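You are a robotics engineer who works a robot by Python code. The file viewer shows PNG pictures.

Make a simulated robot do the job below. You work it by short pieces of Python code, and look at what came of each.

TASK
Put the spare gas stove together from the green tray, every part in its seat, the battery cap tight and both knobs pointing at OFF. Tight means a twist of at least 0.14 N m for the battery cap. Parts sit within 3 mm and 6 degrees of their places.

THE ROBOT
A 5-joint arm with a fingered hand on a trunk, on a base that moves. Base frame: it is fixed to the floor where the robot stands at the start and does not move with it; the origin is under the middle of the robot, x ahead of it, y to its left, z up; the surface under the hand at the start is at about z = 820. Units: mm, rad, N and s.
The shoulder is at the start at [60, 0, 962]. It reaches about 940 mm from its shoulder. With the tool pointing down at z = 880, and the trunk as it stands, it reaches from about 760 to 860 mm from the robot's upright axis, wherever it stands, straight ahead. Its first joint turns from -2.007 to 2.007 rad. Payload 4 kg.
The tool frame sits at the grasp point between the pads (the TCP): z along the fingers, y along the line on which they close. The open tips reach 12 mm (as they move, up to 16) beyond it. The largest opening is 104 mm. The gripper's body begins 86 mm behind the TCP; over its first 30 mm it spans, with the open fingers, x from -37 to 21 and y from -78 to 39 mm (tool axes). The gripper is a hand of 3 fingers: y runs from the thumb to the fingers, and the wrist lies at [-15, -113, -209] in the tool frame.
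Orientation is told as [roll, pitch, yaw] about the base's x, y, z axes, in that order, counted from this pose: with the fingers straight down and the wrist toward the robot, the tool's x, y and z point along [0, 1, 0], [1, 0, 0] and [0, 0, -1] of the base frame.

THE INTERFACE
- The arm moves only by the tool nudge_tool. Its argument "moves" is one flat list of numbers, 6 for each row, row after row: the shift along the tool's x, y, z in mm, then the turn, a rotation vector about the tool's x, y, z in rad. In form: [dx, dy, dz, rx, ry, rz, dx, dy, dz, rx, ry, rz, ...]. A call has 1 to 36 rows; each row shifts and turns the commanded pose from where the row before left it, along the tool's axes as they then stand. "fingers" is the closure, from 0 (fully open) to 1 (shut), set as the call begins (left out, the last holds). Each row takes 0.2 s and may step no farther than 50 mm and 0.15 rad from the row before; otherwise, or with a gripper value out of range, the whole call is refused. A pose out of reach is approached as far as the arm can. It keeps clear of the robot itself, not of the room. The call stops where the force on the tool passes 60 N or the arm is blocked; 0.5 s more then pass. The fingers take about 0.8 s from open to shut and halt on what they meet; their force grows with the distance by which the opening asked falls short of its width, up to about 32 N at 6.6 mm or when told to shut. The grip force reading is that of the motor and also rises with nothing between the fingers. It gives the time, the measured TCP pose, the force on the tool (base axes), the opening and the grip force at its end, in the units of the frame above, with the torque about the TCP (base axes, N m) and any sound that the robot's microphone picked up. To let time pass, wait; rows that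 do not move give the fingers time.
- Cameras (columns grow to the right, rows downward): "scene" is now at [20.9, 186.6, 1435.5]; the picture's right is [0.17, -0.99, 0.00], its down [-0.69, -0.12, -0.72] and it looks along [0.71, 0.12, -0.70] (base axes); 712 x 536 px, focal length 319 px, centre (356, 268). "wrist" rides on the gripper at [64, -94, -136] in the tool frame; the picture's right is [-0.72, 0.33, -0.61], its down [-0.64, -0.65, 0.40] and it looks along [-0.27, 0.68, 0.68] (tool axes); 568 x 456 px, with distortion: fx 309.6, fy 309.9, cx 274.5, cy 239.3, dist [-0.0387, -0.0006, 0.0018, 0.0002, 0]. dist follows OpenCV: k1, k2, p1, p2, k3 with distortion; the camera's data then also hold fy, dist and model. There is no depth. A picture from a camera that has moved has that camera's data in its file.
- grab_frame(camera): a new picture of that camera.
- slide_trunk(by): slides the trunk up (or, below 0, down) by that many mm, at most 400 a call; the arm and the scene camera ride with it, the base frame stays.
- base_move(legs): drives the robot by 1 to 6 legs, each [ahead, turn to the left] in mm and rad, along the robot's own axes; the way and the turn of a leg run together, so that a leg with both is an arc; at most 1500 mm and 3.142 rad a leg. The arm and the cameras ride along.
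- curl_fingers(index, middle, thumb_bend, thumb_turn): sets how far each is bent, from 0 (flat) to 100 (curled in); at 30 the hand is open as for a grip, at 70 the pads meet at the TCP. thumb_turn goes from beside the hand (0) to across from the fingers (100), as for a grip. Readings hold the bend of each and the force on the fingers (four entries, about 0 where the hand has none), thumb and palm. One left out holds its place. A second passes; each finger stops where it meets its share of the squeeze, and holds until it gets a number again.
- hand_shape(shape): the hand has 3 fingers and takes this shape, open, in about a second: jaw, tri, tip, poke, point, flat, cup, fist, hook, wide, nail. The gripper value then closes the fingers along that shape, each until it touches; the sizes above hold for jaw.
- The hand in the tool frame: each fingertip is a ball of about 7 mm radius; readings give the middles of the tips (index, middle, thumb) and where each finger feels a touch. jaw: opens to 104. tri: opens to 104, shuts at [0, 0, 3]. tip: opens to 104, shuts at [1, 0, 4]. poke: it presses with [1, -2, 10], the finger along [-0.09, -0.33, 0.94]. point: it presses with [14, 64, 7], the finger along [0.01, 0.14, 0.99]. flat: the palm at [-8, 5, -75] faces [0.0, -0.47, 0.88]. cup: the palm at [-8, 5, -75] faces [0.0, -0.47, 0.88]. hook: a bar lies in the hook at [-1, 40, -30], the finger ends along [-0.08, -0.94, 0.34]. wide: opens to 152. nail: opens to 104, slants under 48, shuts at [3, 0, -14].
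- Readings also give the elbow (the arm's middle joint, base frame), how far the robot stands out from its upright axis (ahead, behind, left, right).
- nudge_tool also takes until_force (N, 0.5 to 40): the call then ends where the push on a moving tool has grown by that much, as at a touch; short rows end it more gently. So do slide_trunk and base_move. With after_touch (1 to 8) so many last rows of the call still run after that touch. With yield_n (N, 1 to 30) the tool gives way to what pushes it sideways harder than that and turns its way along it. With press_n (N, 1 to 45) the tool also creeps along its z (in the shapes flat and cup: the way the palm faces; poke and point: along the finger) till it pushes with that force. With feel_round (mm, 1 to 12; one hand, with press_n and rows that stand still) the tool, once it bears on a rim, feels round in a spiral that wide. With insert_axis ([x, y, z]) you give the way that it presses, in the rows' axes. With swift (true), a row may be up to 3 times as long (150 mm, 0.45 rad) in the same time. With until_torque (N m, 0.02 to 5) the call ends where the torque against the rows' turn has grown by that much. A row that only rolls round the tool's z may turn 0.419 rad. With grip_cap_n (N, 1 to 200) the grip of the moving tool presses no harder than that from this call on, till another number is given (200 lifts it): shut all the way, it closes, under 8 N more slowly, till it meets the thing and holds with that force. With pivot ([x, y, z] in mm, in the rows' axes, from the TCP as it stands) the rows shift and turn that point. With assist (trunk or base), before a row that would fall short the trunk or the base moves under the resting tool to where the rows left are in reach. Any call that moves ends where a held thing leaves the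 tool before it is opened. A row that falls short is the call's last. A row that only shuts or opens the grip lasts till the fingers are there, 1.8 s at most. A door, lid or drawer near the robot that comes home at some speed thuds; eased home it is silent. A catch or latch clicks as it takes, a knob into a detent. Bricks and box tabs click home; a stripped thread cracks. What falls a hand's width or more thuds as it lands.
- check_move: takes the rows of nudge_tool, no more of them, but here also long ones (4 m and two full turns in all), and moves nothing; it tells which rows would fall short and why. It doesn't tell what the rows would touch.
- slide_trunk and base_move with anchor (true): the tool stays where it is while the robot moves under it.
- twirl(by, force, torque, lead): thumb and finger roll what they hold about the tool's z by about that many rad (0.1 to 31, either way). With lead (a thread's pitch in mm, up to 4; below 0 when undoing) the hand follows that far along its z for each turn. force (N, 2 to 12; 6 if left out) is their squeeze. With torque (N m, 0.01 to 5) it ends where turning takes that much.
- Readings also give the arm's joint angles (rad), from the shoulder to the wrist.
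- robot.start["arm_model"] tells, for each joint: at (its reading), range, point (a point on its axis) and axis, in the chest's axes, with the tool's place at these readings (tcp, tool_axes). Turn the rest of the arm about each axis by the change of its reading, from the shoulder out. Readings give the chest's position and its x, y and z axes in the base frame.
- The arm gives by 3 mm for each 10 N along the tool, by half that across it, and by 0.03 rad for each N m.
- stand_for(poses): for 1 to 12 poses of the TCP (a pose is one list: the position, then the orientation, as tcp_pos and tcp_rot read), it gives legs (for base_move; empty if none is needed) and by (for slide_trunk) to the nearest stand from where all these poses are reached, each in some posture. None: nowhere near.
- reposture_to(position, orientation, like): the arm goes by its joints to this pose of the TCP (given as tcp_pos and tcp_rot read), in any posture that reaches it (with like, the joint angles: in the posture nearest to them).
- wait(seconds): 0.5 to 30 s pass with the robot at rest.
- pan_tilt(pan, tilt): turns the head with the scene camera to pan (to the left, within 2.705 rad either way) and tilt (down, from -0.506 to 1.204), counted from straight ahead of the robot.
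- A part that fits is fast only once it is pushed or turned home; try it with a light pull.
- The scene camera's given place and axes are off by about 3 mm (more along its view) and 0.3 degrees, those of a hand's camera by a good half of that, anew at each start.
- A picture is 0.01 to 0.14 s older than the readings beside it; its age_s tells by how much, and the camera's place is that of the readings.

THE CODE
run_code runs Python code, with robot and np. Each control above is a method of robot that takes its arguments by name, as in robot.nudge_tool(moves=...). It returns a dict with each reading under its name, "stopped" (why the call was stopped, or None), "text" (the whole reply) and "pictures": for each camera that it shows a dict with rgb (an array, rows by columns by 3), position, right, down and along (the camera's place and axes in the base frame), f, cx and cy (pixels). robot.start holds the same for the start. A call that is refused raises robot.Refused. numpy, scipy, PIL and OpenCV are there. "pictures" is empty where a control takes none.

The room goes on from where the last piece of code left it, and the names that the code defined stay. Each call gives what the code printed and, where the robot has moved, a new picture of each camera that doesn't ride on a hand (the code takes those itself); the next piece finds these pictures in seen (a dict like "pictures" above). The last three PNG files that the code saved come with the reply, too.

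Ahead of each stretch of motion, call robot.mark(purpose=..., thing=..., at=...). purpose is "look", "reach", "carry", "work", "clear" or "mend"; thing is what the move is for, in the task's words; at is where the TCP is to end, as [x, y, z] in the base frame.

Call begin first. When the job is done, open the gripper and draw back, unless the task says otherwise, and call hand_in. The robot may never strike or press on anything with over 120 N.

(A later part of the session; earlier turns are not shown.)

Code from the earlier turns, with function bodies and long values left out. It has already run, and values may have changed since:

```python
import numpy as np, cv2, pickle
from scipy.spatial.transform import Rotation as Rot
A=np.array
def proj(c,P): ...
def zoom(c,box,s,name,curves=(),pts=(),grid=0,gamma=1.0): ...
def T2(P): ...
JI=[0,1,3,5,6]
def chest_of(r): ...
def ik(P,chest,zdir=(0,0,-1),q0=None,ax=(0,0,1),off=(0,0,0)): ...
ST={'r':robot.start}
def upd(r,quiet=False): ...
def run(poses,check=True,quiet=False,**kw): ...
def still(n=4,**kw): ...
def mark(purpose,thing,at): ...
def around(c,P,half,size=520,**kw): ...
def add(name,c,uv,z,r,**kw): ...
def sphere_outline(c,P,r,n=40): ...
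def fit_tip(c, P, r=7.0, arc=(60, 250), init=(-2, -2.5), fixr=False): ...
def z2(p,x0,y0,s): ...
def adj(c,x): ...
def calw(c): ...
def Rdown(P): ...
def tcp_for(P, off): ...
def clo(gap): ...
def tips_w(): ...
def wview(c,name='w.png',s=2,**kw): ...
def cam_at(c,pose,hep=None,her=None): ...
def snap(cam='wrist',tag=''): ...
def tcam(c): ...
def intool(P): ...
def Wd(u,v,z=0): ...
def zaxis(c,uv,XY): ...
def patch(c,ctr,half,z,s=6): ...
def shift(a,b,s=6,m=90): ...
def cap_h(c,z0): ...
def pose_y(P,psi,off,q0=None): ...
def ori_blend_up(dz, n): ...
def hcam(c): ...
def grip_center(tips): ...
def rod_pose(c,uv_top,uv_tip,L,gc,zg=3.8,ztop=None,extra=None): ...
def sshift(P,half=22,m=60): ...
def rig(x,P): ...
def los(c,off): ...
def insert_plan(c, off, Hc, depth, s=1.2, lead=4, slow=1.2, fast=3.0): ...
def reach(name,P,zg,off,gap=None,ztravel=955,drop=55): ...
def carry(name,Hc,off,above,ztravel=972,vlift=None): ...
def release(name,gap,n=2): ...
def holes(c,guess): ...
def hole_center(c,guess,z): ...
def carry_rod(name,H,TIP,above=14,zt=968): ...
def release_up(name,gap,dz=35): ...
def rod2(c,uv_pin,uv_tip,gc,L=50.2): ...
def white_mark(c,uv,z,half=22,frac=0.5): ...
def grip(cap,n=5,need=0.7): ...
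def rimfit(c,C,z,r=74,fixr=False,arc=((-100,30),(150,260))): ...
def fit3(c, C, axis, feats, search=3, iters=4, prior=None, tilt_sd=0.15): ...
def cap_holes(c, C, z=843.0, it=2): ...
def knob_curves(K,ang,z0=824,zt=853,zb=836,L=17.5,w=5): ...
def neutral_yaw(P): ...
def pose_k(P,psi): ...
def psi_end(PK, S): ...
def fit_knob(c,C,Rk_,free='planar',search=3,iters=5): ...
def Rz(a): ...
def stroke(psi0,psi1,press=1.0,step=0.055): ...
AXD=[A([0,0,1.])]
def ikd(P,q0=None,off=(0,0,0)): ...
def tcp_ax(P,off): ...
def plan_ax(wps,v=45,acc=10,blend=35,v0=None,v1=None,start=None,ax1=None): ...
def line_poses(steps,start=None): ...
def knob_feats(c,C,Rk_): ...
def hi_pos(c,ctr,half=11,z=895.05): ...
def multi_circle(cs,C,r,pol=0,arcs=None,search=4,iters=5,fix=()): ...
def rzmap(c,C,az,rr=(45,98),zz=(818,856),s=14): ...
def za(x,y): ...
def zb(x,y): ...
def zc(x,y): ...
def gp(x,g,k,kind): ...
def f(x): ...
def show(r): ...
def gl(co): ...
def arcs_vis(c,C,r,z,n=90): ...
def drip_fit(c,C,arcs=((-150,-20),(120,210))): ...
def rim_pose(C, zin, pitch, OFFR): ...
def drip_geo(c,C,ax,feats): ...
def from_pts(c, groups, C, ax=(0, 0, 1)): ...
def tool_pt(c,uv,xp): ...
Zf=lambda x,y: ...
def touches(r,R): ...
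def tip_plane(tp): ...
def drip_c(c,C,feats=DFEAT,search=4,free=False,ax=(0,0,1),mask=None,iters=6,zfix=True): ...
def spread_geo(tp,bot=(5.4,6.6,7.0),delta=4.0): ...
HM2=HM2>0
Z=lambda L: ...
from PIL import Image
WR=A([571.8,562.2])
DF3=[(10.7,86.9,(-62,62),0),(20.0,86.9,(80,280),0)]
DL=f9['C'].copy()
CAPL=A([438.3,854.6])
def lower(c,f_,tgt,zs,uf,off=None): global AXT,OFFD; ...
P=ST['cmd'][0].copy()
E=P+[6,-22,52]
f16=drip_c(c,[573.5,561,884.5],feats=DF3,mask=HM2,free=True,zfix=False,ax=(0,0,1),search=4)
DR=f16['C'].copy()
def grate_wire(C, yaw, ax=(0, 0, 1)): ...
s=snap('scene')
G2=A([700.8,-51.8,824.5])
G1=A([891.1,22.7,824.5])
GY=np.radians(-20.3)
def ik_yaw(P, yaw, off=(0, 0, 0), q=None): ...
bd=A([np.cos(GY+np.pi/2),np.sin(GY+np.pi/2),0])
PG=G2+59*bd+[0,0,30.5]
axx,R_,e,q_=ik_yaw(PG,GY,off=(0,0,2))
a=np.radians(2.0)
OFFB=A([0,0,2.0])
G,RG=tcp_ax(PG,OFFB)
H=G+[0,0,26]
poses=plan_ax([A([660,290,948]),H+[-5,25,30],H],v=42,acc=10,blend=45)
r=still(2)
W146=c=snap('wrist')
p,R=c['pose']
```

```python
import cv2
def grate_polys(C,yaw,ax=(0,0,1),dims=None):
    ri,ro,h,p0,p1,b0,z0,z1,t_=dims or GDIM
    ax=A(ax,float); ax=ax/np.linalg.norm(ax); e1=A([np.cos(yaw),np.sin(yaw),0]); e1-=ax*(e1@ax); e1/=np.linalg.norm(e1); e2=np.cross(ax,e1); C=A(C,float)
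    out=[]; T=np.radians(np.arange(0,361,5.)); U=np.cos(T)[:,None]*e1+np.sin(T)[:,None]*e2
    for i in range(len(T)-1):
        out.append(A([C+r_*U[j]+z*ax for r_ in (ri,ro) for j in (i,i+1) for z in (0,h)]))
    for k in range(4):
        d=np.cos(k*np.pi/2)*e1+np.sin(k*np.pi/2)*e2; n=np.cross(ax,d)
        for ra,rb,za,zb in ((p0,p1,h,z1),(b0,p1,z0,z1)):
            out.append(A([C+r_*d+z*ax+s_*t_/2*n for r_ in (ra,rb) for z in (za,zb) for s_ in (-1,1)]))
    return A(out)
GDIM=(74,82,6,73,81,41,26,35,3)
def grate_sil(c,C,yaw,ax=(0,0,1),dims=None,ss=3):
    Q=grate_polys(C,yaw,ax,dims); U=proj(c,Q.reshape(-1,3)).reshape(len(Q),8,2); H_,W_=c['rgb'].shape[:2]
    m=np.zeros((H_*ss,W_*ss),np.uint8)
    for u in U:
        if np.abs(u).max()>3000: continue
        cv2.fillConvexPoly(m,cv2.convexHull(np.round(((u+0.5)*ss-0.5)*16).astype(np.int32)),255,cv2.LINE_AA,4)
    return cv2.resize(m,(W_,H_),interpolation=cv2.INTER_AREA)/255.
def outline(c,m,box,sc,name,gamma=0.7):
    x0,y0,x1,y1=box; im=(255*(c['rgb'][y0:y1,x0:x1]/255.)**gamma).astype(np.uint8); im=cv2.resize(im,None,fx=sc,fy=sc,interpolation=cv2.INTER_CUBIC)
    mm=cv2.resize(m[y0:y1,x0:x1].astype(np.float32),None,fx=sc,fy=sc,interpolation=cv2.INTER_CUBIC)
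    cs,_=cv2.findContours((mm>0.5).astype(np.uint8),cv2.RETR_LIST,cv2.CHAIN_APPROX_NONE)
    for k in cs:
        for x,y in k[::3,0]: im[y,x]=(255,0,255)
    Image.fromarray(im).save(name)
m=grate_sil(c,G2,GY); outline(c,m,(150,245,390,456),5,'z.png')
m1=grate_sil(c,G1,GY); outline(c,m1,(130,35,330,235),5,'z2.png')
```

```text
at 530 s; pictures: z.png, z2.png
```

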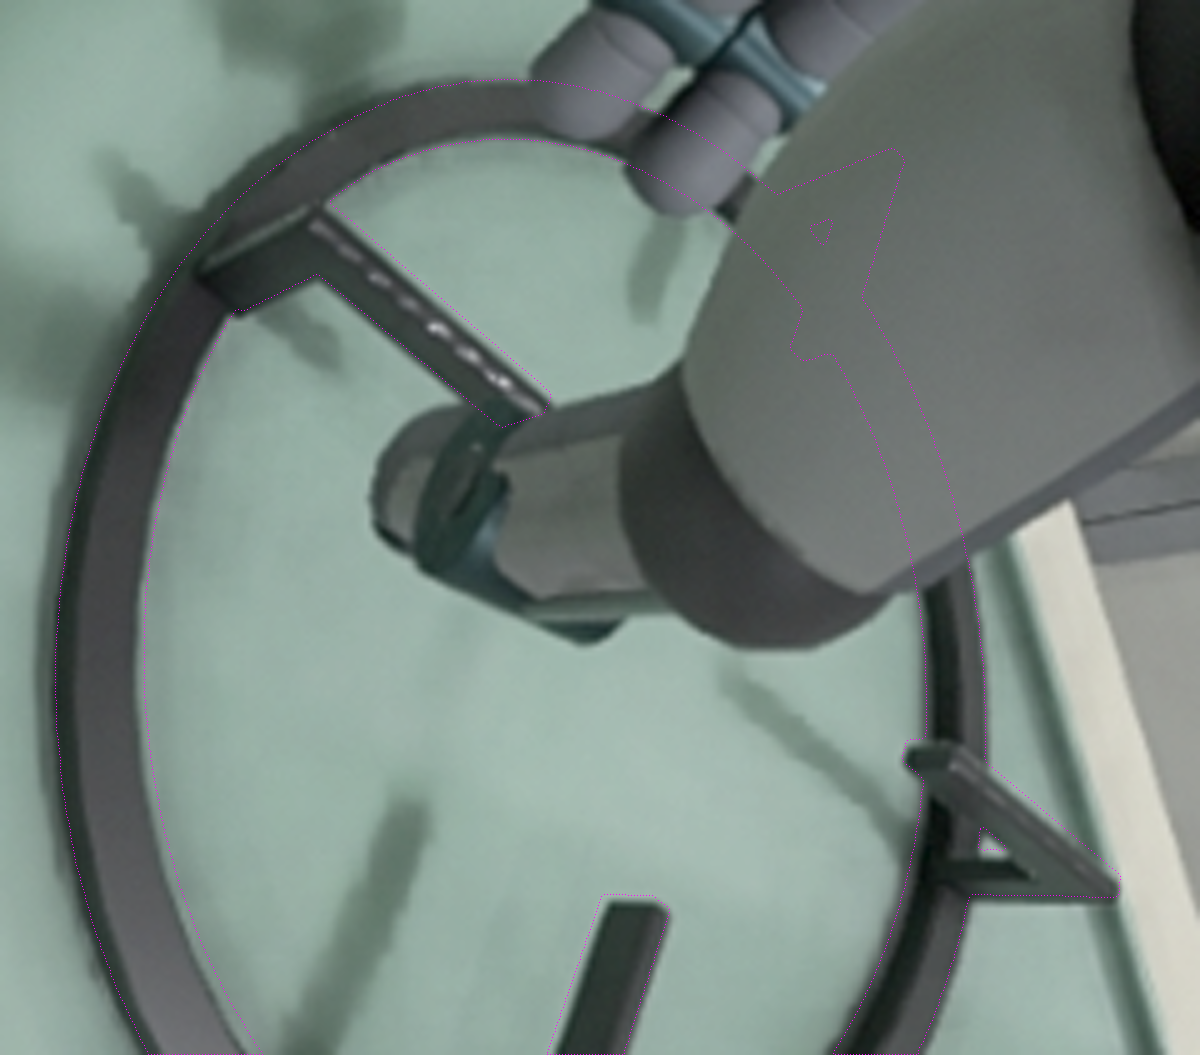

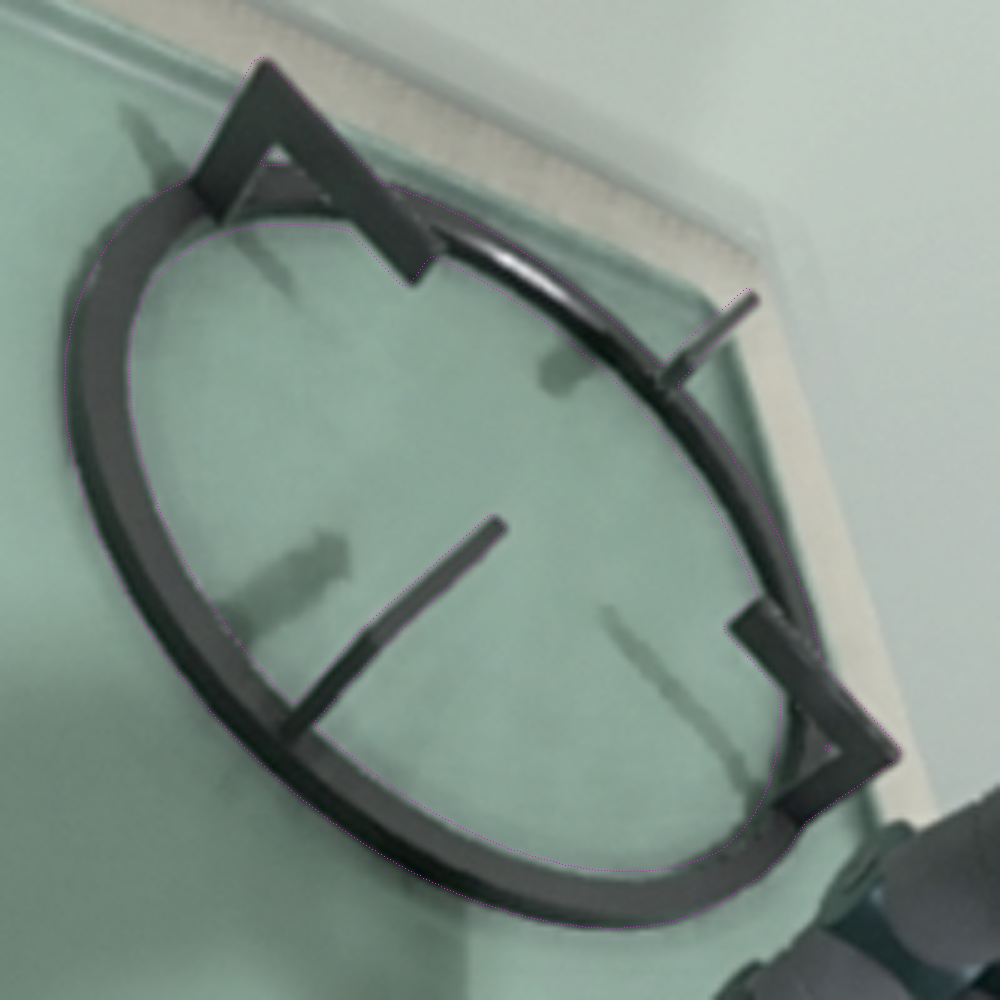

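```python
d=(PG+[0,0,1.2])-(p+R@A([0,-0.5,2.0]))
Gp=ST['cmd'][0]+d; print(Gp,c['dread'])
r=run(line_poses([(Gp+[0,0,8],9),(Gp,4)]),fingers=0.88)
r=still(3,fingers=1.0,grip_cap_n=200)
W147=c=snap('wrist'); p,R=c['pose']
print(r['fingertips'],r.get('touch'))
m=grate_sil(c,G2,GY); outline(c,m,(160,205,400,456),4,'z.png')
```

```text
[721.692   3.379 857.772] [ 0.177  0.125 -1.073]
time=531.4 | tcp_pos=[721.2, 4.7, 857.8] | tcp_rot=[-0.038, 0.002, -0.322] | contact_force=[0.3, 0.0, 1.2] | wrist_torque=[0.01, -0.04, -0.01] | finger_gap=18.0 | grasp_force=0.2 | finger forces=[0.0, 0.0, 0.0, 0.1, 0.0, 0.0] | stopped: None
    {'fingertips': [[5.5, 13.2, 2.9], [-11.1, 16.1, 2.5], [0.7, -12.5, 1.7]], 'bend': [66.0, 64.0, 64.0, 100.0]}
time=532.9 | tcp_pos=[721.2, 4.5, 857.6] | tcp_rot=[-0.038, 0.0, -0.322] | contact_force=[-0.3, 0.9, 0.8] | wrist_torque=[-0.03, -0.03, 0.02] | finger_gap=0.2 | grasp_force=32.0 | finger forces=[18.8, 10.6, 0.1, 0.1, 29.5, 0.1] | stopped: None
    {'mean force': [0.0, -0.13, 0.11], 'touch': [[6.6, 1.4, 3.9], [-11.6, 0.6, 3.0], [1.8, -3.3, 1.6]], 'fingertips': [[6.4, 5.1, 3.8], [-11.1, 6.2, 2.8], [0.8, -6.9, 2.0]], 'bend': [70.0, 71.0, 70.0, 100.0]}
[[6.4, 5.1, 3.8], [-11.1, 6.2, 2.8], [0.8, -6.9, 2.0]] [[6.6, 1.4, 3.9], [-11.6, 0.6, 3.0], [1.8, -3.3, 1.6]]
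at 533 s; pictures: scene, z.png
```

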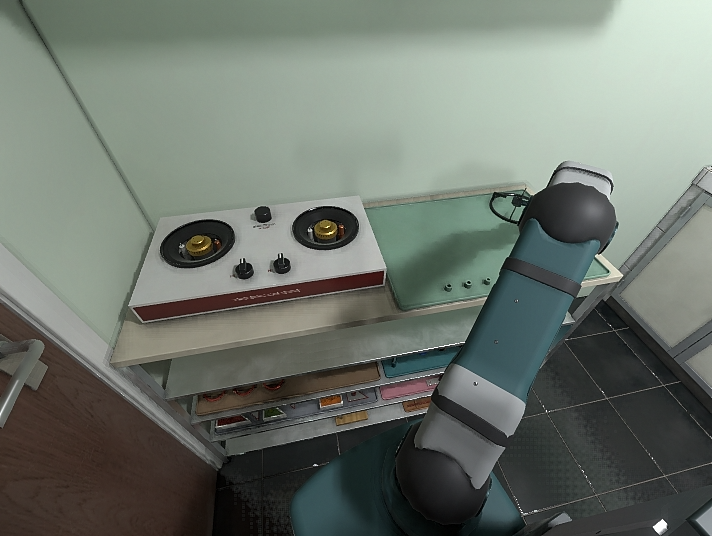

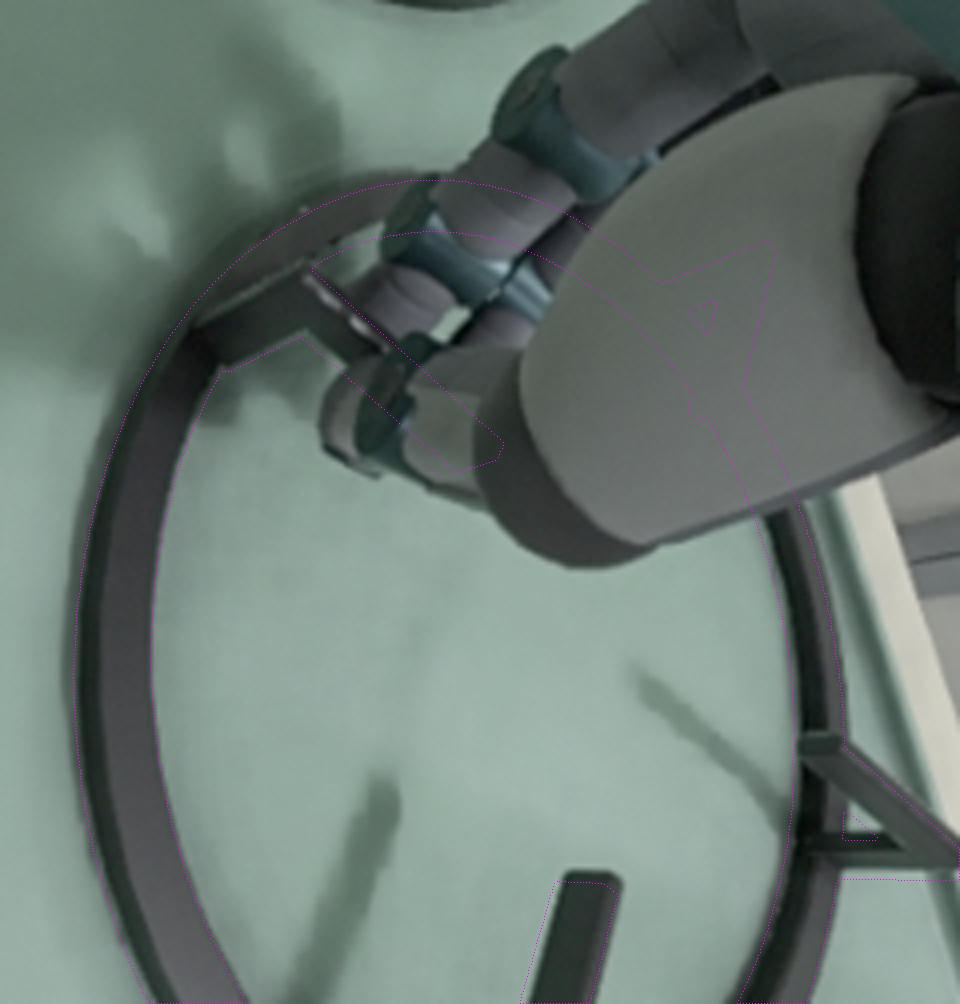

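```python
from scipy.ndimage import gaussian_filter, map_coordinates
from scipy.optimize import least_squares
HMJ=np.zeros((456,568),np.uint8)
cv2.fillPoly(HMJ,[A([(236,306),(242,280),(252,253),(280,226),(298,210),(333,186),(358,160),(568,160),(568,456),(518,456),(402,326),(327,345),(305,352),(281,341),(253,329),(238,322)],np.int32)],1); HMJ=HMJ>0
def grate_edge_pts(dims=None):
    ri,ro,h,p0,p1,b0,z0,z1,t_=dims or GDIM; P=[]
    t=np.radians(np.arange(0,360,2.5))
    for r_ in (ri,ro):
        for z in (0,h): P.append(np.c_[r_*np.cos(t),r_*np.sin(t),np.full(len(t),z)])
    pl=[(p0,h),(p0,z0),(b0,z0),(b0,z1),(p1,z1),(p1,h)]
    for k in range(4):
        d=A([np.cos(k*np.pi/2),np.sin(k*np.pi/2),0]); n=A([-d[1],d[0],0])
        for a,b in zip(pl,pl[1:]):
            m_=max(2,int(np.hypot(a[0]-b[0],a[1]-b[1])/2.5))
            for f_ in (np.arange(m_)+0.5)/m_:
                for s_ in (-1,1): P.append(((a[0]+(b[0]-a[0])*f_)*d+(a[1]+(b[1]-a[1])*f_)*A([0,0,1.])+s_*t_/2*n)[None])
    return np.vstack(P)
GP=grate_edge_pts()
def gframe(yaw,ax):
    ax=A(ax,float); ax=ax/np.linalg.norm(ax); e1=A([np.cos(yaw),np.sin(yaw),0]); e1-=ax*(e1@ax); e1/=np.linalg.norm(e1); return np.c_[e1,np.cross(ax,e1),ax]
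def grate_fit(c,C,yaw,ax=(0,0,1),mask=None,search=5,iters=6,free=True,zfix=False,pol=1,gmin=4):
    I=gaussian_filter(c['rgb'].astype(float).mean(2),0.6); H_,W_=I.shape; C=A(C,float).copy(); ax=A(ax,float)/np.linalg.norm(ax); C0=C.copy(); ax0=ax.copy()
    for it in range(iters):
        m=gaussian_filter(grate_sil(c,C,yaw,ax),0.7); gy,gx=np.gradient(m)
        u=proj(c,C+GP@gframe(yaw,ax).T); ok=(u[:,0]>3)&(u[:,1]>3)&(u[:,0]<W_-4)&(u[:,1]<H_-4); idx=np.where(ok)[0]; u=u[idx]
        if mask is not None: k=~mask[u[:,1].astype(int),u[:,0].astype(int)]; idx=idx[k]; u=u[k]
        f=lambda Z:map_coordinates(Z,[u[:,1],u[:,0]],order=1)
        mv=f(m); n=-np.c_[f(gx),f(gy)]; g=np.linalg.norm(n,axis=1); k=(mv<0.72)&(g>0.2); idx=idx[k]; u=u[k]; n=n[k]/g[k,None]
        sr=max(1.5,search/(1+0.8*it)); ts=np.arange(-sr-.5,sr+.51,0.125); X=u[:,None]+ts[None,:,None]*n[:,None]
        pr=map_coordinates(I,[X[...,1],X[...,0]],order=1,mode='nearest'); D=(pr[:,8:]-pr[:,:-8]); D=D*pol if pol else abs(D); tm=ts[4:-4]
        j=D.argmax(1); gm=D[np.arange(len(j)),j]; k=(gm>gmin)&(j>0)&(j<len(tm)-1); idx=idx[k]; n=n[k]; e=u[k]+tm[j[k],None]*n
        def un(v): a=ax+A([v[4],v[5],0]); return C+v[:3],yaw+v[3],a/np.linalg.norm(a)
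        def f_(v):
            C2,y2,a2=un(v); return np.r_[((proj(c,C2+GP[idx]@gframe(y2,a2).T)-e)*n).sum(1),(a2-ax0)[:2]*(1 if free else 3000),(C2[2]-C0[2])*(30 if zfix else 0.02)]
        s_=least_squares(f_,np.zeros(6),loss='cauchy',f_scale=0.5,x_scale=[1,1,1,.02,.02,.02]); C,yaw,ax=un(s_.x)
    return dict(C=C,yaw=yaw,ax=ax,tilt=np.degrees(ax[:2]),res=float(np.median(abs(s_.fun))),n=len(idx))
def gp(f_): print(np.round(f_['C'],1),'yaw',round(np.degrees(f_['yaw']),1),'tilt',np.round(f_['tilt'],1),'res',round(f_['res'],2),f_['n'])
g0=grate_fit(c,G2,GY,mask=HMJ); gp(g0)
gA=grate_fit(W146,G1,GY,mask=HMJ,free=False,zfix=True); gp(gA)
P=ST['cmd'][0].copy()
mark('carry','pan support',A([DL[0],DL[1],930])+59*A([np.cos(np.radians(160.4)),np.sin(np.radians(160.4)),0]))
r=run(line_poses([(P+[0,0,4],2.0),(P+[0,0,20],4.0)]))
r=still(3)
W148=c=snap('wrist'); p,R=c['pose']
g1_=grate_fit(c,g0['C']+[0,0,19],g0['yaw'],g0['ax'],mask=HMJ,search=8); gp(g1_)
m=grate_sil(c,g1_['C'],g1_['yaw'],g1_['ax']); outline(c,m,(140,205,420,456),4,'z.png')
```

```text
[701.7 -51.1 826.2] yaw -19.8 tilt [-0.3  0. ] res 0.25 144
[890.   22.5 825.9] yaw -20.5 tilt [-0.5 -0. ] res 0.25 363
time=535.2 | tcp_pos=[722.2, 3.9, 877.6] | tcp_rot=[-0.039, 0.0, -0.324] | contact_force=[0.4, -0.5, -1.2] | wrist_torque=[0.04, -0.05, 0.01] | finger_gap=0.2 | grasp_force=31.3 | finger forces=[19.8, 9.4, 0.0, 0.0, 29.3, 0.0] | stopped: None
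    {'touch': [[6.5, 2.0, 3.3], [-11.2, 1.4, 3.7], [0.1, -1.6, 2.0]], 'fingertips': [[6.4, 5.1, 3.8], [-11.4, 5.9, 4.4], [-0.4, -7.3, 1.7]], 'bend': [70.0, 70.0, 70.0, 100.0]}
time=535.9 | tcp_pos=[722.4, 4.1, 877.5] | tcp_rot=[-0.036, 0.002, -0.324] | contact_force=[0.0, -0.2, -1.9] | wrist_torque=[0.07, -0.03, -0.01] | finger_gap=0.2 | grasp_force=32.6 | finger forces=[20.2, 9.7, 0.0, 0.1, 29.9, 0.1] | stopped: None
    {'mean force': [0.04, -0.08, -1.82], 'touch': [[6.2, 1.5, 3.7], [-12.0, 1.0, 4.3], [-0.3, -2.7, 3.6]], 'fingertips': [[6.1, 4.9, 3.1], [-12.7, 4.9, 4.1], [-0.4, -7.3, 1.7]], 'bend': [70.0, 70.0, 70.0, 100.0]}
[701.3 -49.3 842.8] yaw -20.8 tilt [-2. -2.] res 0.42 109
at 536 s; pictures: scene, z.png
```

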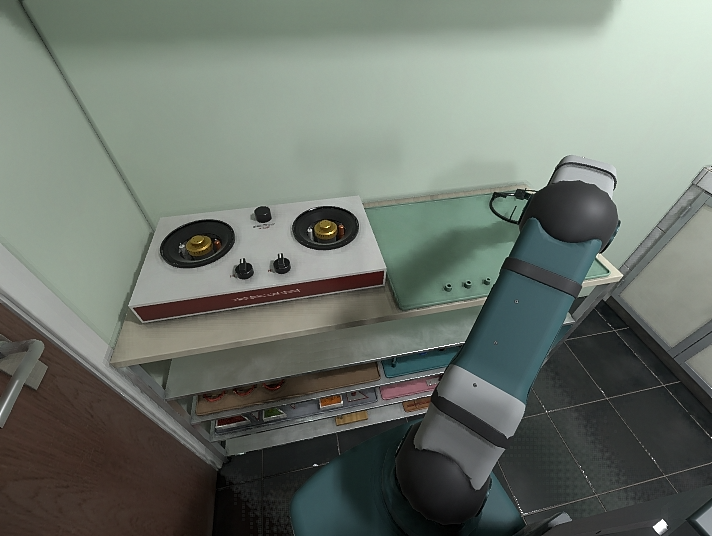

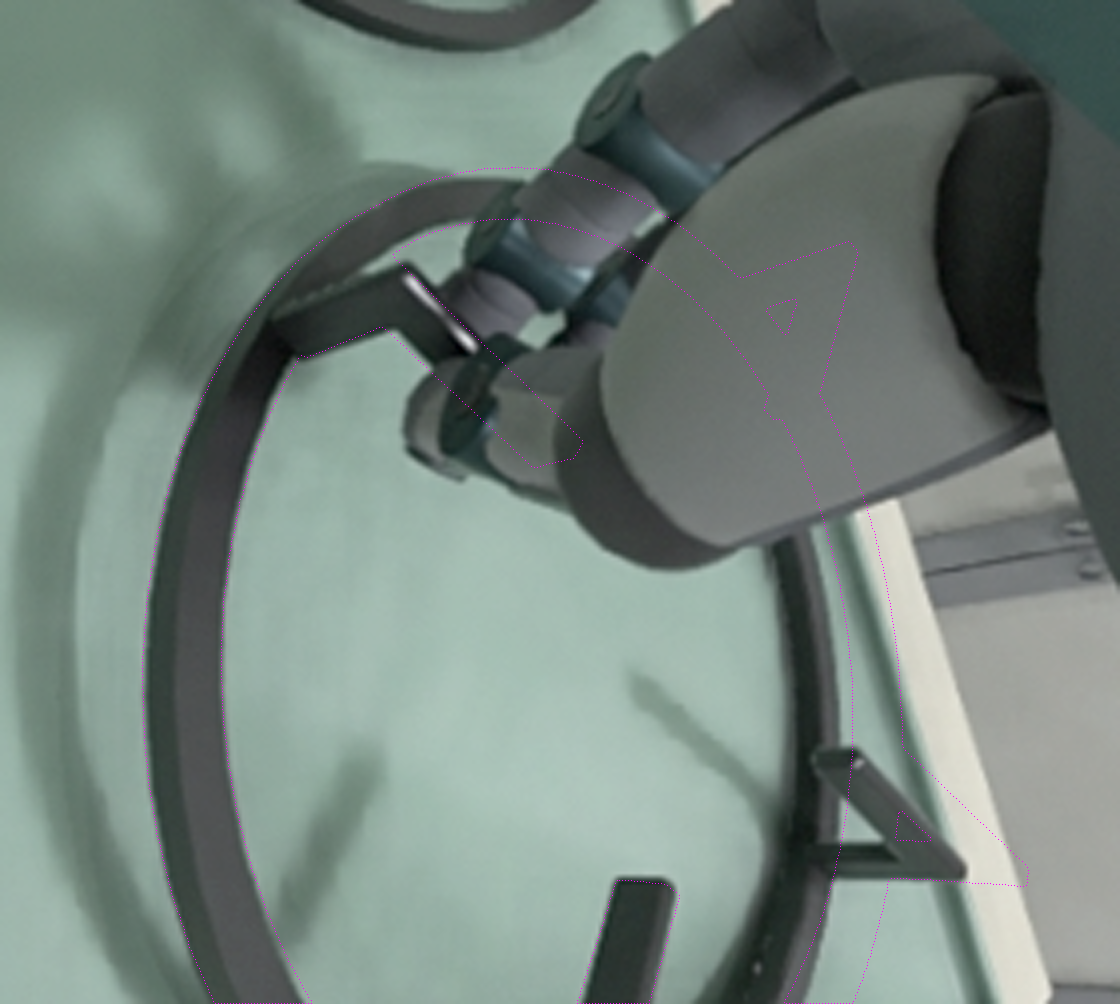

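```python
def grate_multi(c,g,piv,sags=(0,3,6,9,12,16),mask=None,**kw):
    p,R=c['pose']; best=None
    for sg in sags:
        Q=Rot.from_rotvec(np.radians(sg)*R[:,1]).as_matrix(); F=Q@gframe(g['yaw'],g['ax'])
        f_=grate_fit(c,piv+Q@(g['C']-piv),np.arctan2(F[1,0],F[0,0]),F[:,2],mask=HMJ if mask is None else mask,**kw); sc=f_['n']/(0.25+f_['res'])
        if best is None or sc>best[0]: best=(sc,f_)
    return best[1]
gi=dict(g0); gi['C']=g0['C']+[0,0,19.5]
g1_=grate_multi(c,gi,p+R@A([0,0,3.]),search=6); gp(g1_)
F=gframe(g1_['yaw'],g1_['ax']); print('low point',g1_['C'][2]-82*np.hypot(*g1_['ax'][:2]),'pinch in grate frame',F.T@(p+R@A([0,-1,3.])-g1_['C']))
p0_,R0_=W147['pose']; print('before',gframe(g0['yaw'],g0['ax']).T@(p0_+R0_@A([0,-1,3.])-g0['C']))
m=grate_sil(c,g1_['C'],g1_['yaw'],g1_['ax']); outline(c,m,(140,205,420,456),4,'z.png')
```

```text
[700.  -47.2 837.5] yaw -20.7 tilt [ 0.5 -7.9] res 0.25 158
low point 826.1453699747773 pinch in grate frame [-0.443 59.023 29.974]
before [-0.381 57.904 29.257]
at 536 s; pictures: z.png
```

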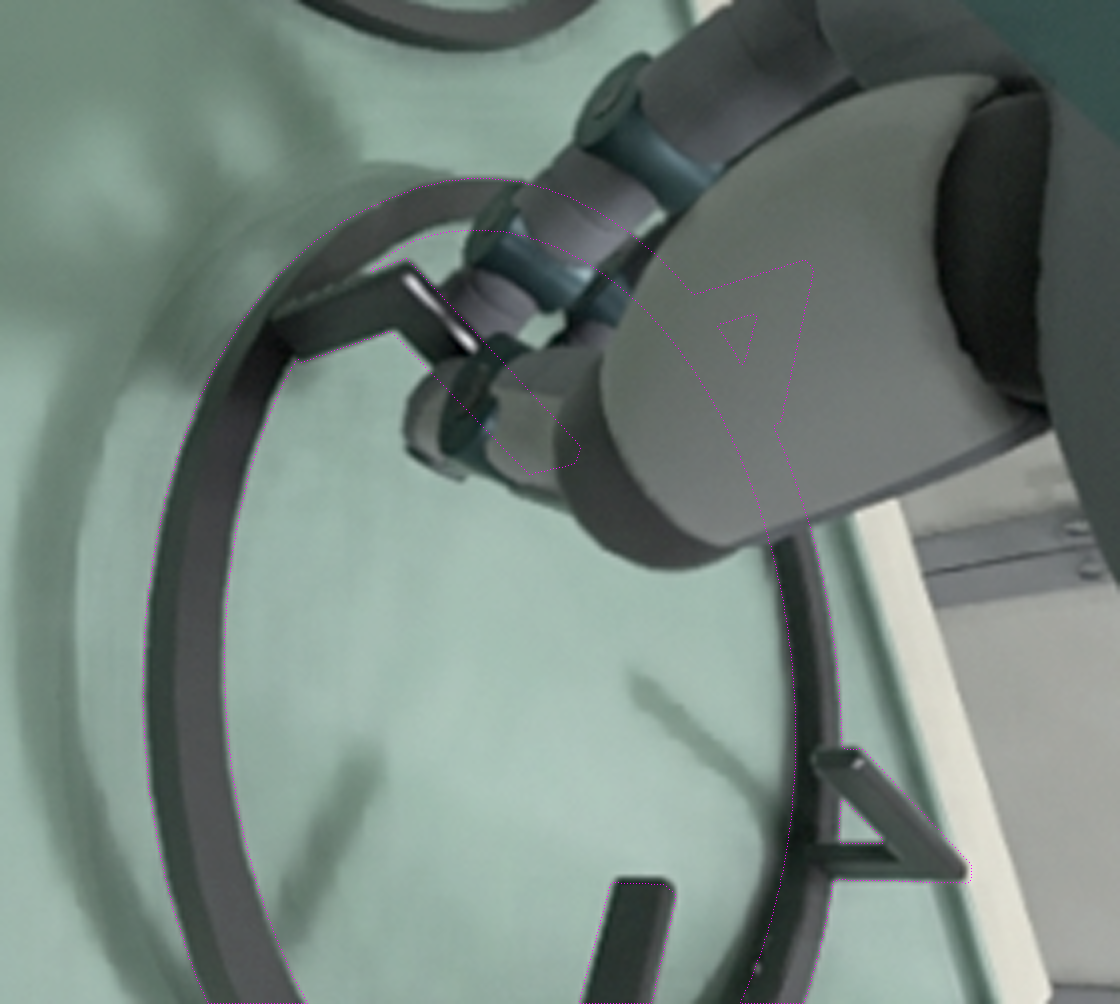

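```python
P=ST['cmd'][0].copy(); a=np.radians(7.0)
poses=[]; q=A(ST['r']['joint angles'])[JI]; ch=chest_of(ST['r'])
for f_ in np.linspace(0,1,5)[1:]:
    a_=np.radians(2+5*f_); q,R2,e=ik(P+[0,0,12*f_],ch,(0,0,-1),q,ax=A([np.sin(a_),0,np.cos(a_)])); poses.append((P+[0,0,12*f_],R2))
AXD[0]=A([np.sin(a),0,np.cos(a)])
def held(c0,g,c1):
    p0,R0_=c0['pose']; p1,R1=c1['pose']; Q=R1@R0_.T; F=Q@gframe(g['yaw'],g['ax']); return dict(C=p1+Q@(g['C']-p0),yaw=np.arctan2(F[1,0],F[0,0]),ax=F[:,2])
r=run(poses)
r=still(3)
W149=c=snap('wrist'); p,R=c['pose']
g2_=grate_multi(c,held(W148,g1_,c),p+R@A([0,0,3.]),sags=(0,2,4,6,8,10,13),search=6); gp(g2_)
F=gframe(g2_['yaw'],g2_['ax']); print('low point',g2_['C'][2]-82*np.hypot(*g2_['ax'][:2]),'pinch in grate frame',F.T@(p+R@A([0,-1,3.])-g2_['C']),'down axis in tool',-R.T@g2_['ax'])
m=grate_sil(c,g2_['C'],g2_['yaw'],g2_['ax']); outline(c,m,(140,205,420,456),4,'z.png')
```

```text
time=537.2 | tcp_pos=[722.0, 3.9, 889.6] | tcp_rot=[-0.123, -0.001, -0.206] | contact_force=[0.1, 0.2, -1.8] | wrist_torque=[0.1, 0.01, 0.03] | finger_gap=0.2 | grasp_force=31.6 | finger forces=[19.9, 10.8, 0.0, 0.0, 30.5, 0.0] | stopped: None
    {'touch': [[5.9, 1.1, 2.8], [-10.1, 1.5, 3.8], [0.2, -2.7, 3.0]], 'fingertips': [[6.2, 5.6, 2.6], [-9.4, 5.8, 4.4], [-0.4, -7.3, 1.7]], 'bend': [71.0, 70.0, 70.0, 100.0]}
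time=537.8 | tcp_pos=[722.0, 3.8, 889.7] | tcp_rot=[-0.123, -0.001, -0.207] | contact_force=[1.2, 0.1, -2.2] | wrist_torque=[0.11, -0.04, 0.0] | finger_gap=0.2 | grasp_force=31.9 | finger forces=[19.9, 10.8, 0.0, 0.0, 30.5, 0.0] | stopped: None
    {'mean force': [-0.16, 0.1, -1.87], 'touch': [[6.5, 0.9, 3.2], [-10.2, 2.0, 3.8], [-0.8, -3.2, 2.4]], 'fingertips': [[6.2, 5.6, 2.6], [-9.4, 5.8, 4.4], [-0.9, -7.3, 2.4]], 'bend': [71.0, 70.0, 70.0, 100.0]}
[709.1 -49.5 849.3] yaw -9.5 tilt [ 3.7 -8.6] res 0.25 195
low point 835.9642644038157 pinch in grate frame [-0.21  58.706 29.984] down axis in tool [ 0.252 -0.094  0.963]
at 538 s; pictures: scene, z.png
```

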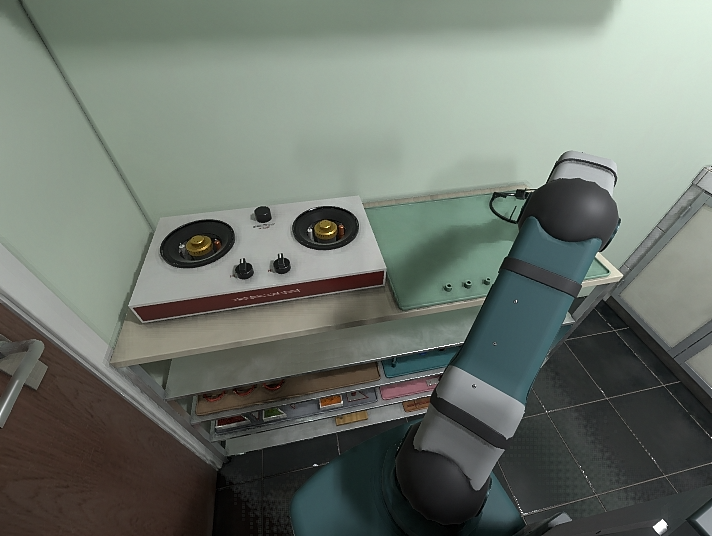

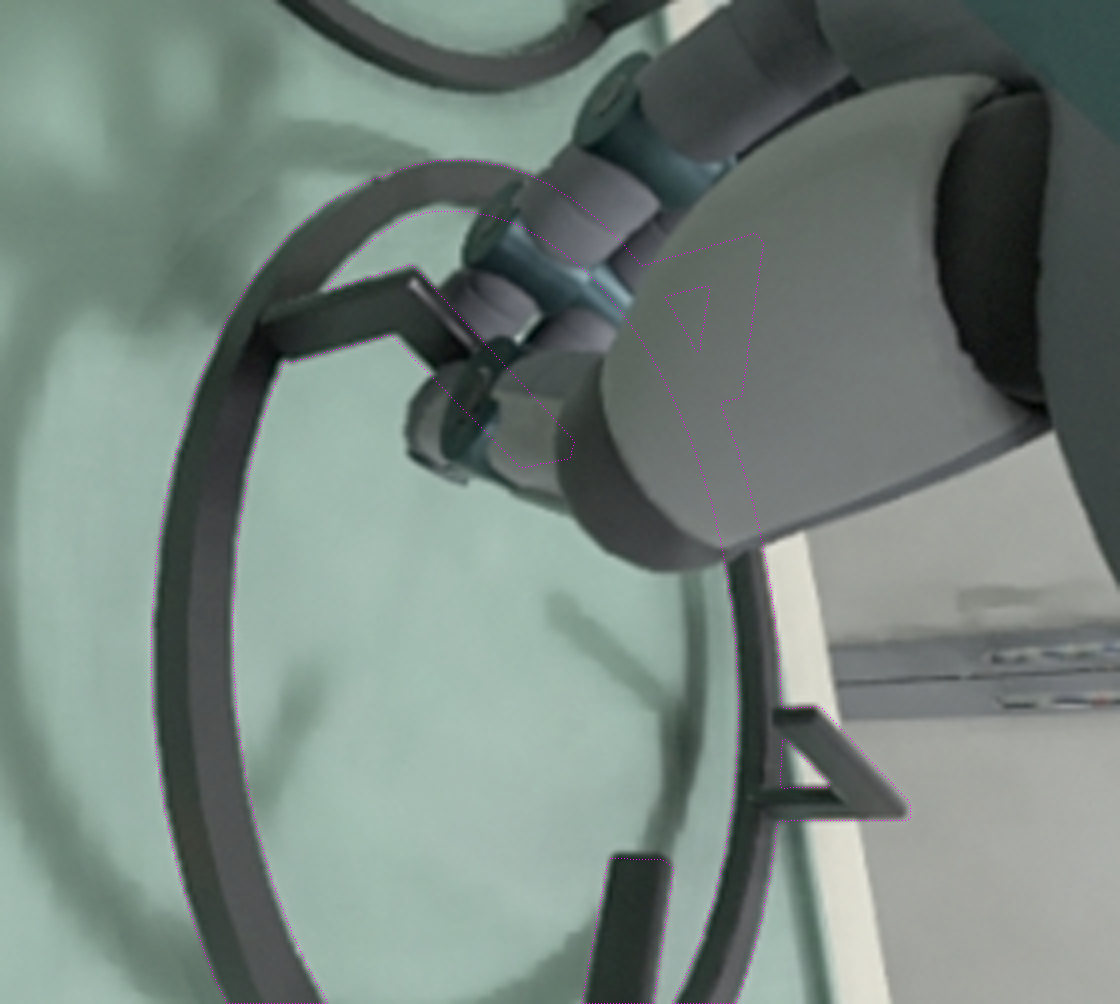

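```python
r=robot.wait(seconds=2.0); upd(r)
W150=c=snap('wrist'); p,R=c['pose']
g3_=grate_multi(c,held(W149,g2_,c),p+R@A([0,0,3.]),sags=(0,2,4),search=5); gp(g3_)
def intool(c,g):
    p,R=c['pose']; F=gframe(g['yaw'],g['ax']); print('low',round(g['C'][2]-82*np.hypot(*g['ax'][:2]),1),'pinch',np.round(F.T@(p+R@A([0,-1,3.])-g['C']),1),'down',np.round(-R.T@g['ax'],3),'off',np.round(R.T@(g['C']-p),1))
    return R.T@(g['C']-p),R.T@F
OFFG,FG=intool(c,g3_)
AXD[0]=-FG[:,2]
for nm,Wc in (('L',DL),('R',DR)):
    G,R2=tcp_ax([Wc[0],Wc[1],897],OFFG); F=R2@FG; print(nm,G,'prong yaw (table)',np.degrees(np.arctan2(F[1,0],F[0,0]))-25.36)
```

```text
time=539.8 | tcp_pos=[721.9, 3.8, 889.7] | tcp_rot=[-0.123, -0.001, -0.207] | contact_force=[-0.1, -0.6, -3.1] | wrist_torque=[0.12, -0.01, -0.03] | finger_gap=0.2 | grasp_force=32.2 | finger forces=[19.9, 10.3, 0.1, 0.0, 30.1, 0.0] | stopped: None
    {'mean force': [-0.02, 0.18, -2.03], 'touch': [[6.0, 0.7, 3.1], [-10.2, 1.5, 3.7], [0.6, -2.7, 3.1]], 'fingertips': [[6.2, 5.6, 2.6], [-9.4, 5.8, 4.4], [-0.5, -7.3, 2.2]], 'bend': [71.0, 70.0, 69.0, 100.0]}
[708.8 -49.3 849.2] yaw -9.8 tilt [ 3.4 -8.6] res 0.26 197
low 835.9 pinch [-0.1 58.6 30. ] down [ 0.254 -0.09   0.963] off [-49.   -1.6  47. ]
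L [380.266 862.62  929.94 ] prong yaw (table) 56.29393317526393
R [523.529 594.746 929.94 ] prong yaw (table) 30.587474087035858
at 540 s; pictures: scene
```

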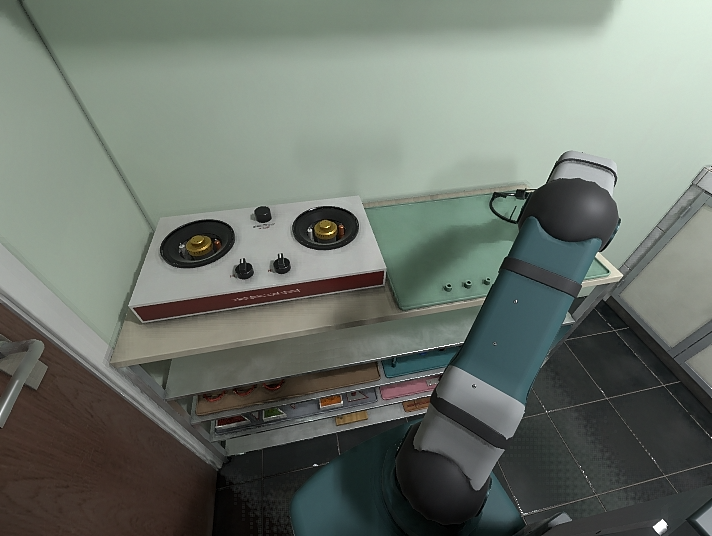

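```python
PIN=A([0,-1,3.])
def unsag(OFF,F,tilt):
    d=-F[:,2]; b=np.arctan2(d[0],d[2]); Q=Rot.from_rotvec([0,np.radians(tilt)-b,0]).as_matrix(); return PIN+Q@(OFF-PIN),Q@F
OFF2,FG2=unsag(OFFG,FG,8.0); print(OFF2,-FG2[:,2])
AXD[0]=-FG2[:,2]
WLc=A([438.6,853.9])
Gs,R2=tcp_ax([WLc[0],WLc[1],897.3],OFF2); F=R2@FG2; print(Gs,'prong yaw (table)',np.degrees(np.arctan2(F[1,0],F[0,0]))-25.36)
P=ST['cmd'][0].copy(); H=Gs+[0,0,30]
poses=plan_ax([A([P[0]-8,P[1]+25,992]),A([H[0]+14,H[1]-35,992]),H],v=34,acc=5,blend=50)
T_=np.radians(np.arange(0,360,10.)); RNG=np.c_[82*np.cos(T_),82*np.sin(T_),0*T_]
for P_,R_ in poses:
    X=P_+R_@OFFG+RNG@(R_@FG).T; print(np.round(T2(P_+R_@OFFG)),round(X[:,2].min()),end='; ')
print(len(poses))
```

```text
[-53.816  -1.553  40.891] [ 0.139 -0.09   0.986]
[382.147 871.047 930.31 ] prong yaw (table) 48.41625596512709
[ 620. -347.] 841; [ 620. -345.] 850; [ 621. -342.] 864; [ 622. -337.] 883; [ 623. -330.] 906; [ 626. -312.] 928; [ 630. -282.] 939; [ 634. -250.] 939; [ 639. -218.] 939; [ 643. -186.] 939; [ 648. -154.] 940; [ 653. -122.] 940; [658. -89.] 940; [664. -57.] 940; [669. -24.] 940; [675.   9.] 940; [681.  42.] 941; [686.  75.] 941; [692. 109.] 941; [698. 143.] 941; [704. 177.] 941; [710. 211.] 941; [715. 246.] 942; [721. 280.] 942; [726. 315.] 942; [731. 350.] 942; [736. 385.] 942; [740. 420.] 942; [745. 455.] 942; [749. 489.] 942; [752. 520.] 941; [755. 544.] 937; [757. 563.] 929; [758. 575.] 920; [759. 583.] 914; [760. 587.] 911; 36
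at 540 s; pictures: none, as the robot has not moved
```

```python
r=run(poses)
r=still(2)
W151=c=snap('wrist'); p,R=c['pose']; print(c['dread'])
gh=held(W150,g3_,c); gp(gh|dict(tilt=np.degrees(gh['ax'][:2]),res=0,n=0))
m=grate_sil(c,gh['C'],gh['yaw'],gh['ax']); outline(c,m,(110,180,420,456),4,'z.png',gamma=0.55)
wview(c,gamma=0.6)
```

```text
time=548.1 | tcp_pos=[382.9, 871.1, 960.6] | tcp_rot=[-0.144, -0.091, 1.252] | contact_force=[0.7, -0.4, 0.2] | wrist_torque=[-0.14, -0.14, -0.11] | finger_gap=0.2 | grasp_force=32.3 | finger forces=[23.7, 12.9, 0.0, 0.0, 31.9, 0.1] | stopped: None
    {'touch': [[6.3, 4.1, 3.3], [-8.6, -1.5, 3.1], [2.9, -3.3, 3.7]], 'fingertips': [[5.6, 5.6, 4.3], [-11.0, 2.3, 1.5], [2.6, -6.9, 3.7]], 'bend': [70.0, 72.0, 70.0, 100.0]}
time=548.6 | tcp_pos=[382.8, 871.1, 960.6] | tcp_rot=[-0.143, -0.091, 1.252] | contact_force=[-0.6, 0.1, 0.4] | wrist_torque=[-0.16, -0.13, -0.04] | finger_gap=0.2 | grasp_force=32.2 | finger forces=[24.3, 12.5, 0.0, 0.0, 31.9, 0.0] | stopped: None
    {'mean force': [-0.32, -0.1, 0.44], 'touch': [[6.1, 2.9, 2.5], [-9.0, -0.4, 2.6], [2.5, -3.1, 4.5]], 'fingertips': [[5.6, 5.6, 4.3], [-11.0, 2.3, 1.5], [2.6, -6.9, 3.7]], 'bend': [70.0, 72.0, 70.0, 100.0]}
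[-0.198 -0.481 -0.752]
[435.1 855.4 921. ] yaw 74.4 tilt [ 6.3 -2. ] res 0 0
at 549 s; pictures: scene, z.png, w.png
```

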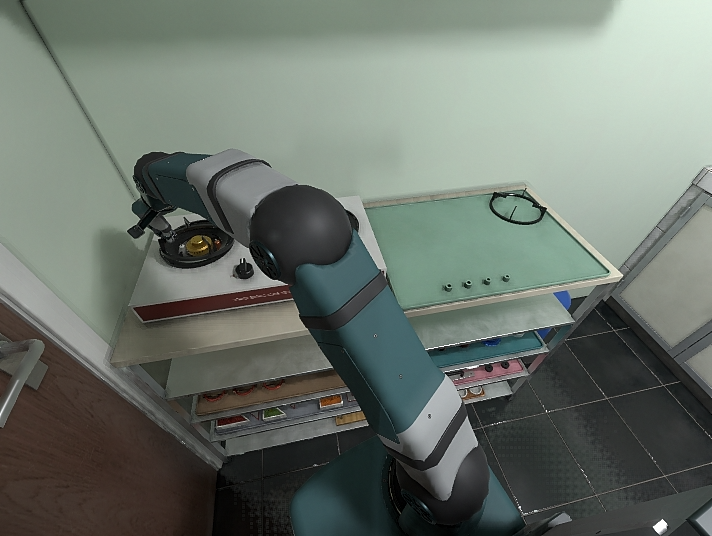

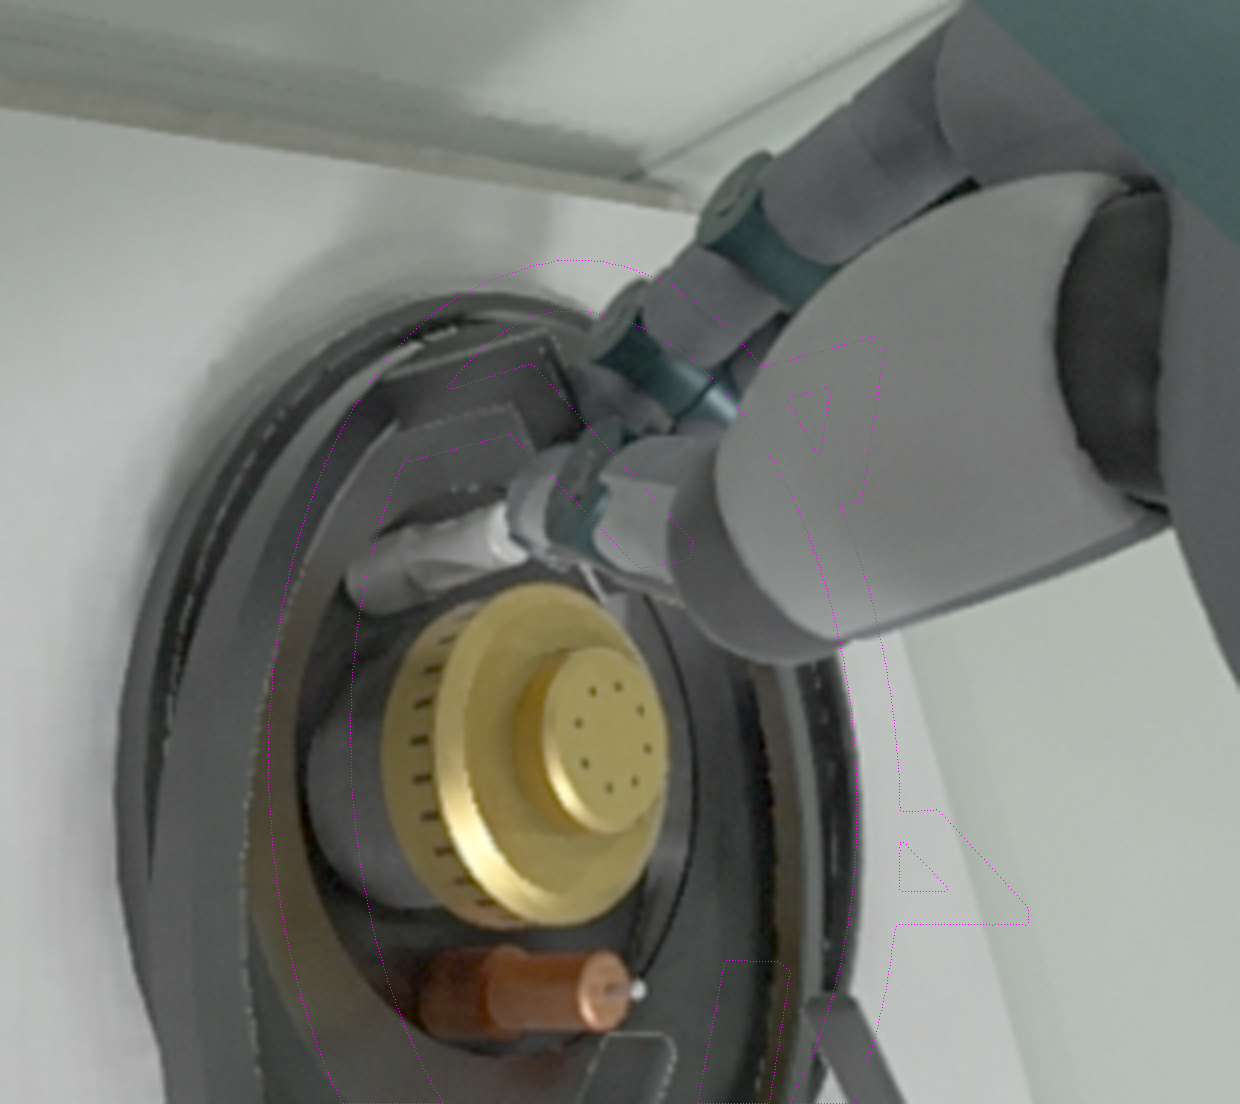

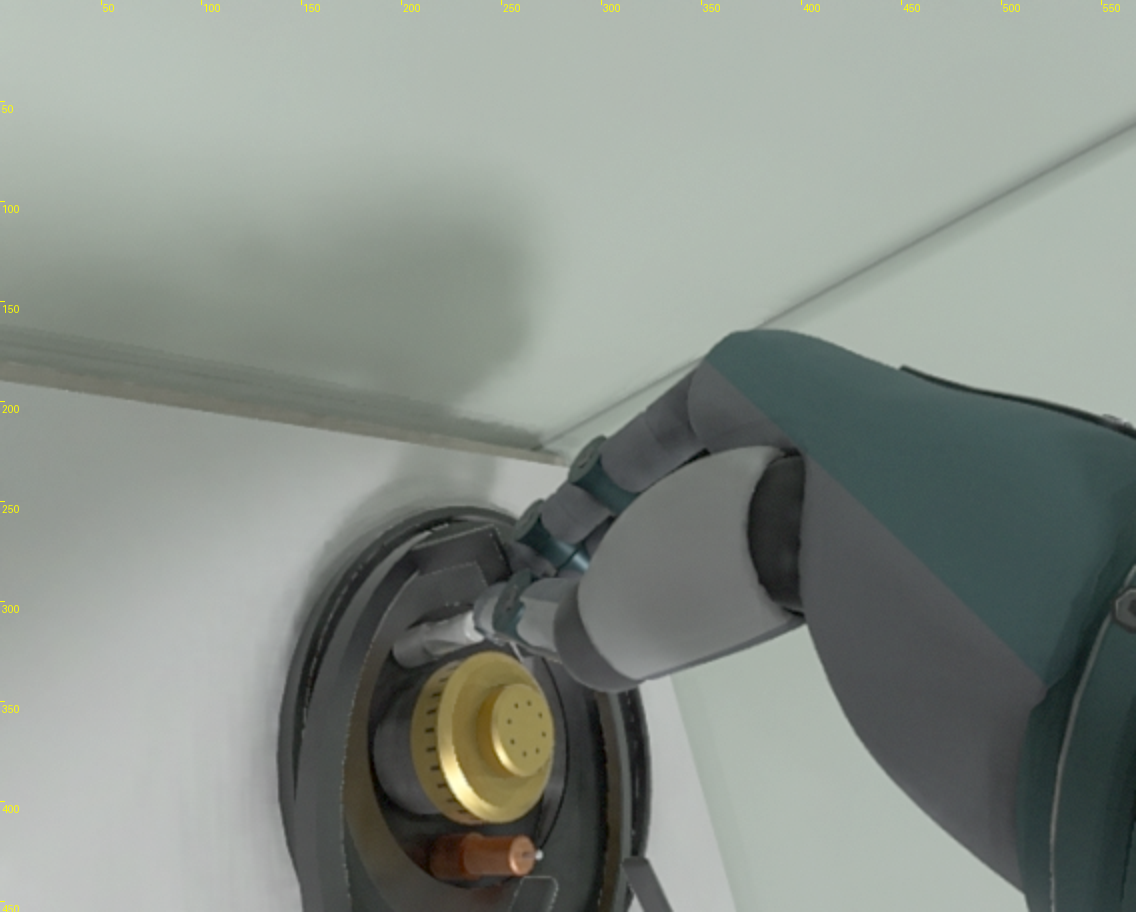

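```python
obs=[((0,81,35),(247,263)),((-1.5,73,26),(238,281)),((-1.5,81,6),(206,275)),((-1.5,73,6),(209.5,285.5)),((-41,1.5,35),(276,439.5)),((-41,1.5,26),(262.5,438.7)),((-1.5,-41,35),(323.5,429.5)),((-1.5,-41,26),(312,430))]
X=A([o[0] for o in obs],float); U=A([o[1] for o in obs],float)
def f_(v): 
    F=gframe(v[3],[v[4],v[5],1]); return np.r_[(proj(c,v[:3]+X@F.T)-U).ravel(),0.3*((F.T@(p+R@PIN-v[:3]))-[0,58.6,30])]
s_=least_squares(f_,[435,855,915,gh['yaw'],0.1,0]); v=s_.x; print(v[:3],np.degrees(v[3:]),np.round(s_.fun,1))
g4=dict(C=v[:3],yaw=v[3],ax=A([v[4],v[5],1])/np.linalg.norm([v[4],v[5],1]))
g5=grate_fit(c,g4['C'],g4['yaw'],g4['ax'],mask=HMJ,search=2.5,pol=0,gmin=2); gp(g5); intool(c,g5)
m=grate_sil(c,g5['C'],g5['yaw'],g5['ax']); outline(c,m,(110,220,380,456),4,'z.png',gamma=0.55)
s=snap('scene'); ms=grate_sil(s,g5['C'],g5['yaw'],g5['ax']); outline(s,ms,(125,185,255,285),9,'z2.png',gamma=0.55)
fd=drip_c(c,DL,feats=DF3,mask=HMJ,free=True,zfix=False,search=3); print(fd['C'],fd['tilt'],fd['res'])
print(cap_holes(c,CAPL,909)[0])
```

```text
[422.48  838.697 916.936] [55.631 11.316 -1.927] [-0.6  0.1  0.1 -0.7 -0.9 -0.3  1.6  0.9  0.8  0.2 -0.7 -0.1  0.5  0.5 -0.7 -0.6  0.2 -0.4  0.3]
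[421.7 837.  916.7] yaw 53.4 tilt [11.1 -0.4] res 0.27 134
low 900.8 pinch [-0.6 57.2 32.2] down [ 0.322 -0.141  0.936] off [-41.8 -23.5  48.4]
[436.759 855.16  883.925] [0.171 0.087] 0.11591879497675647
[437.357 854.108 909.   ]
at 549 s; pictures: z.png, z2.png
```

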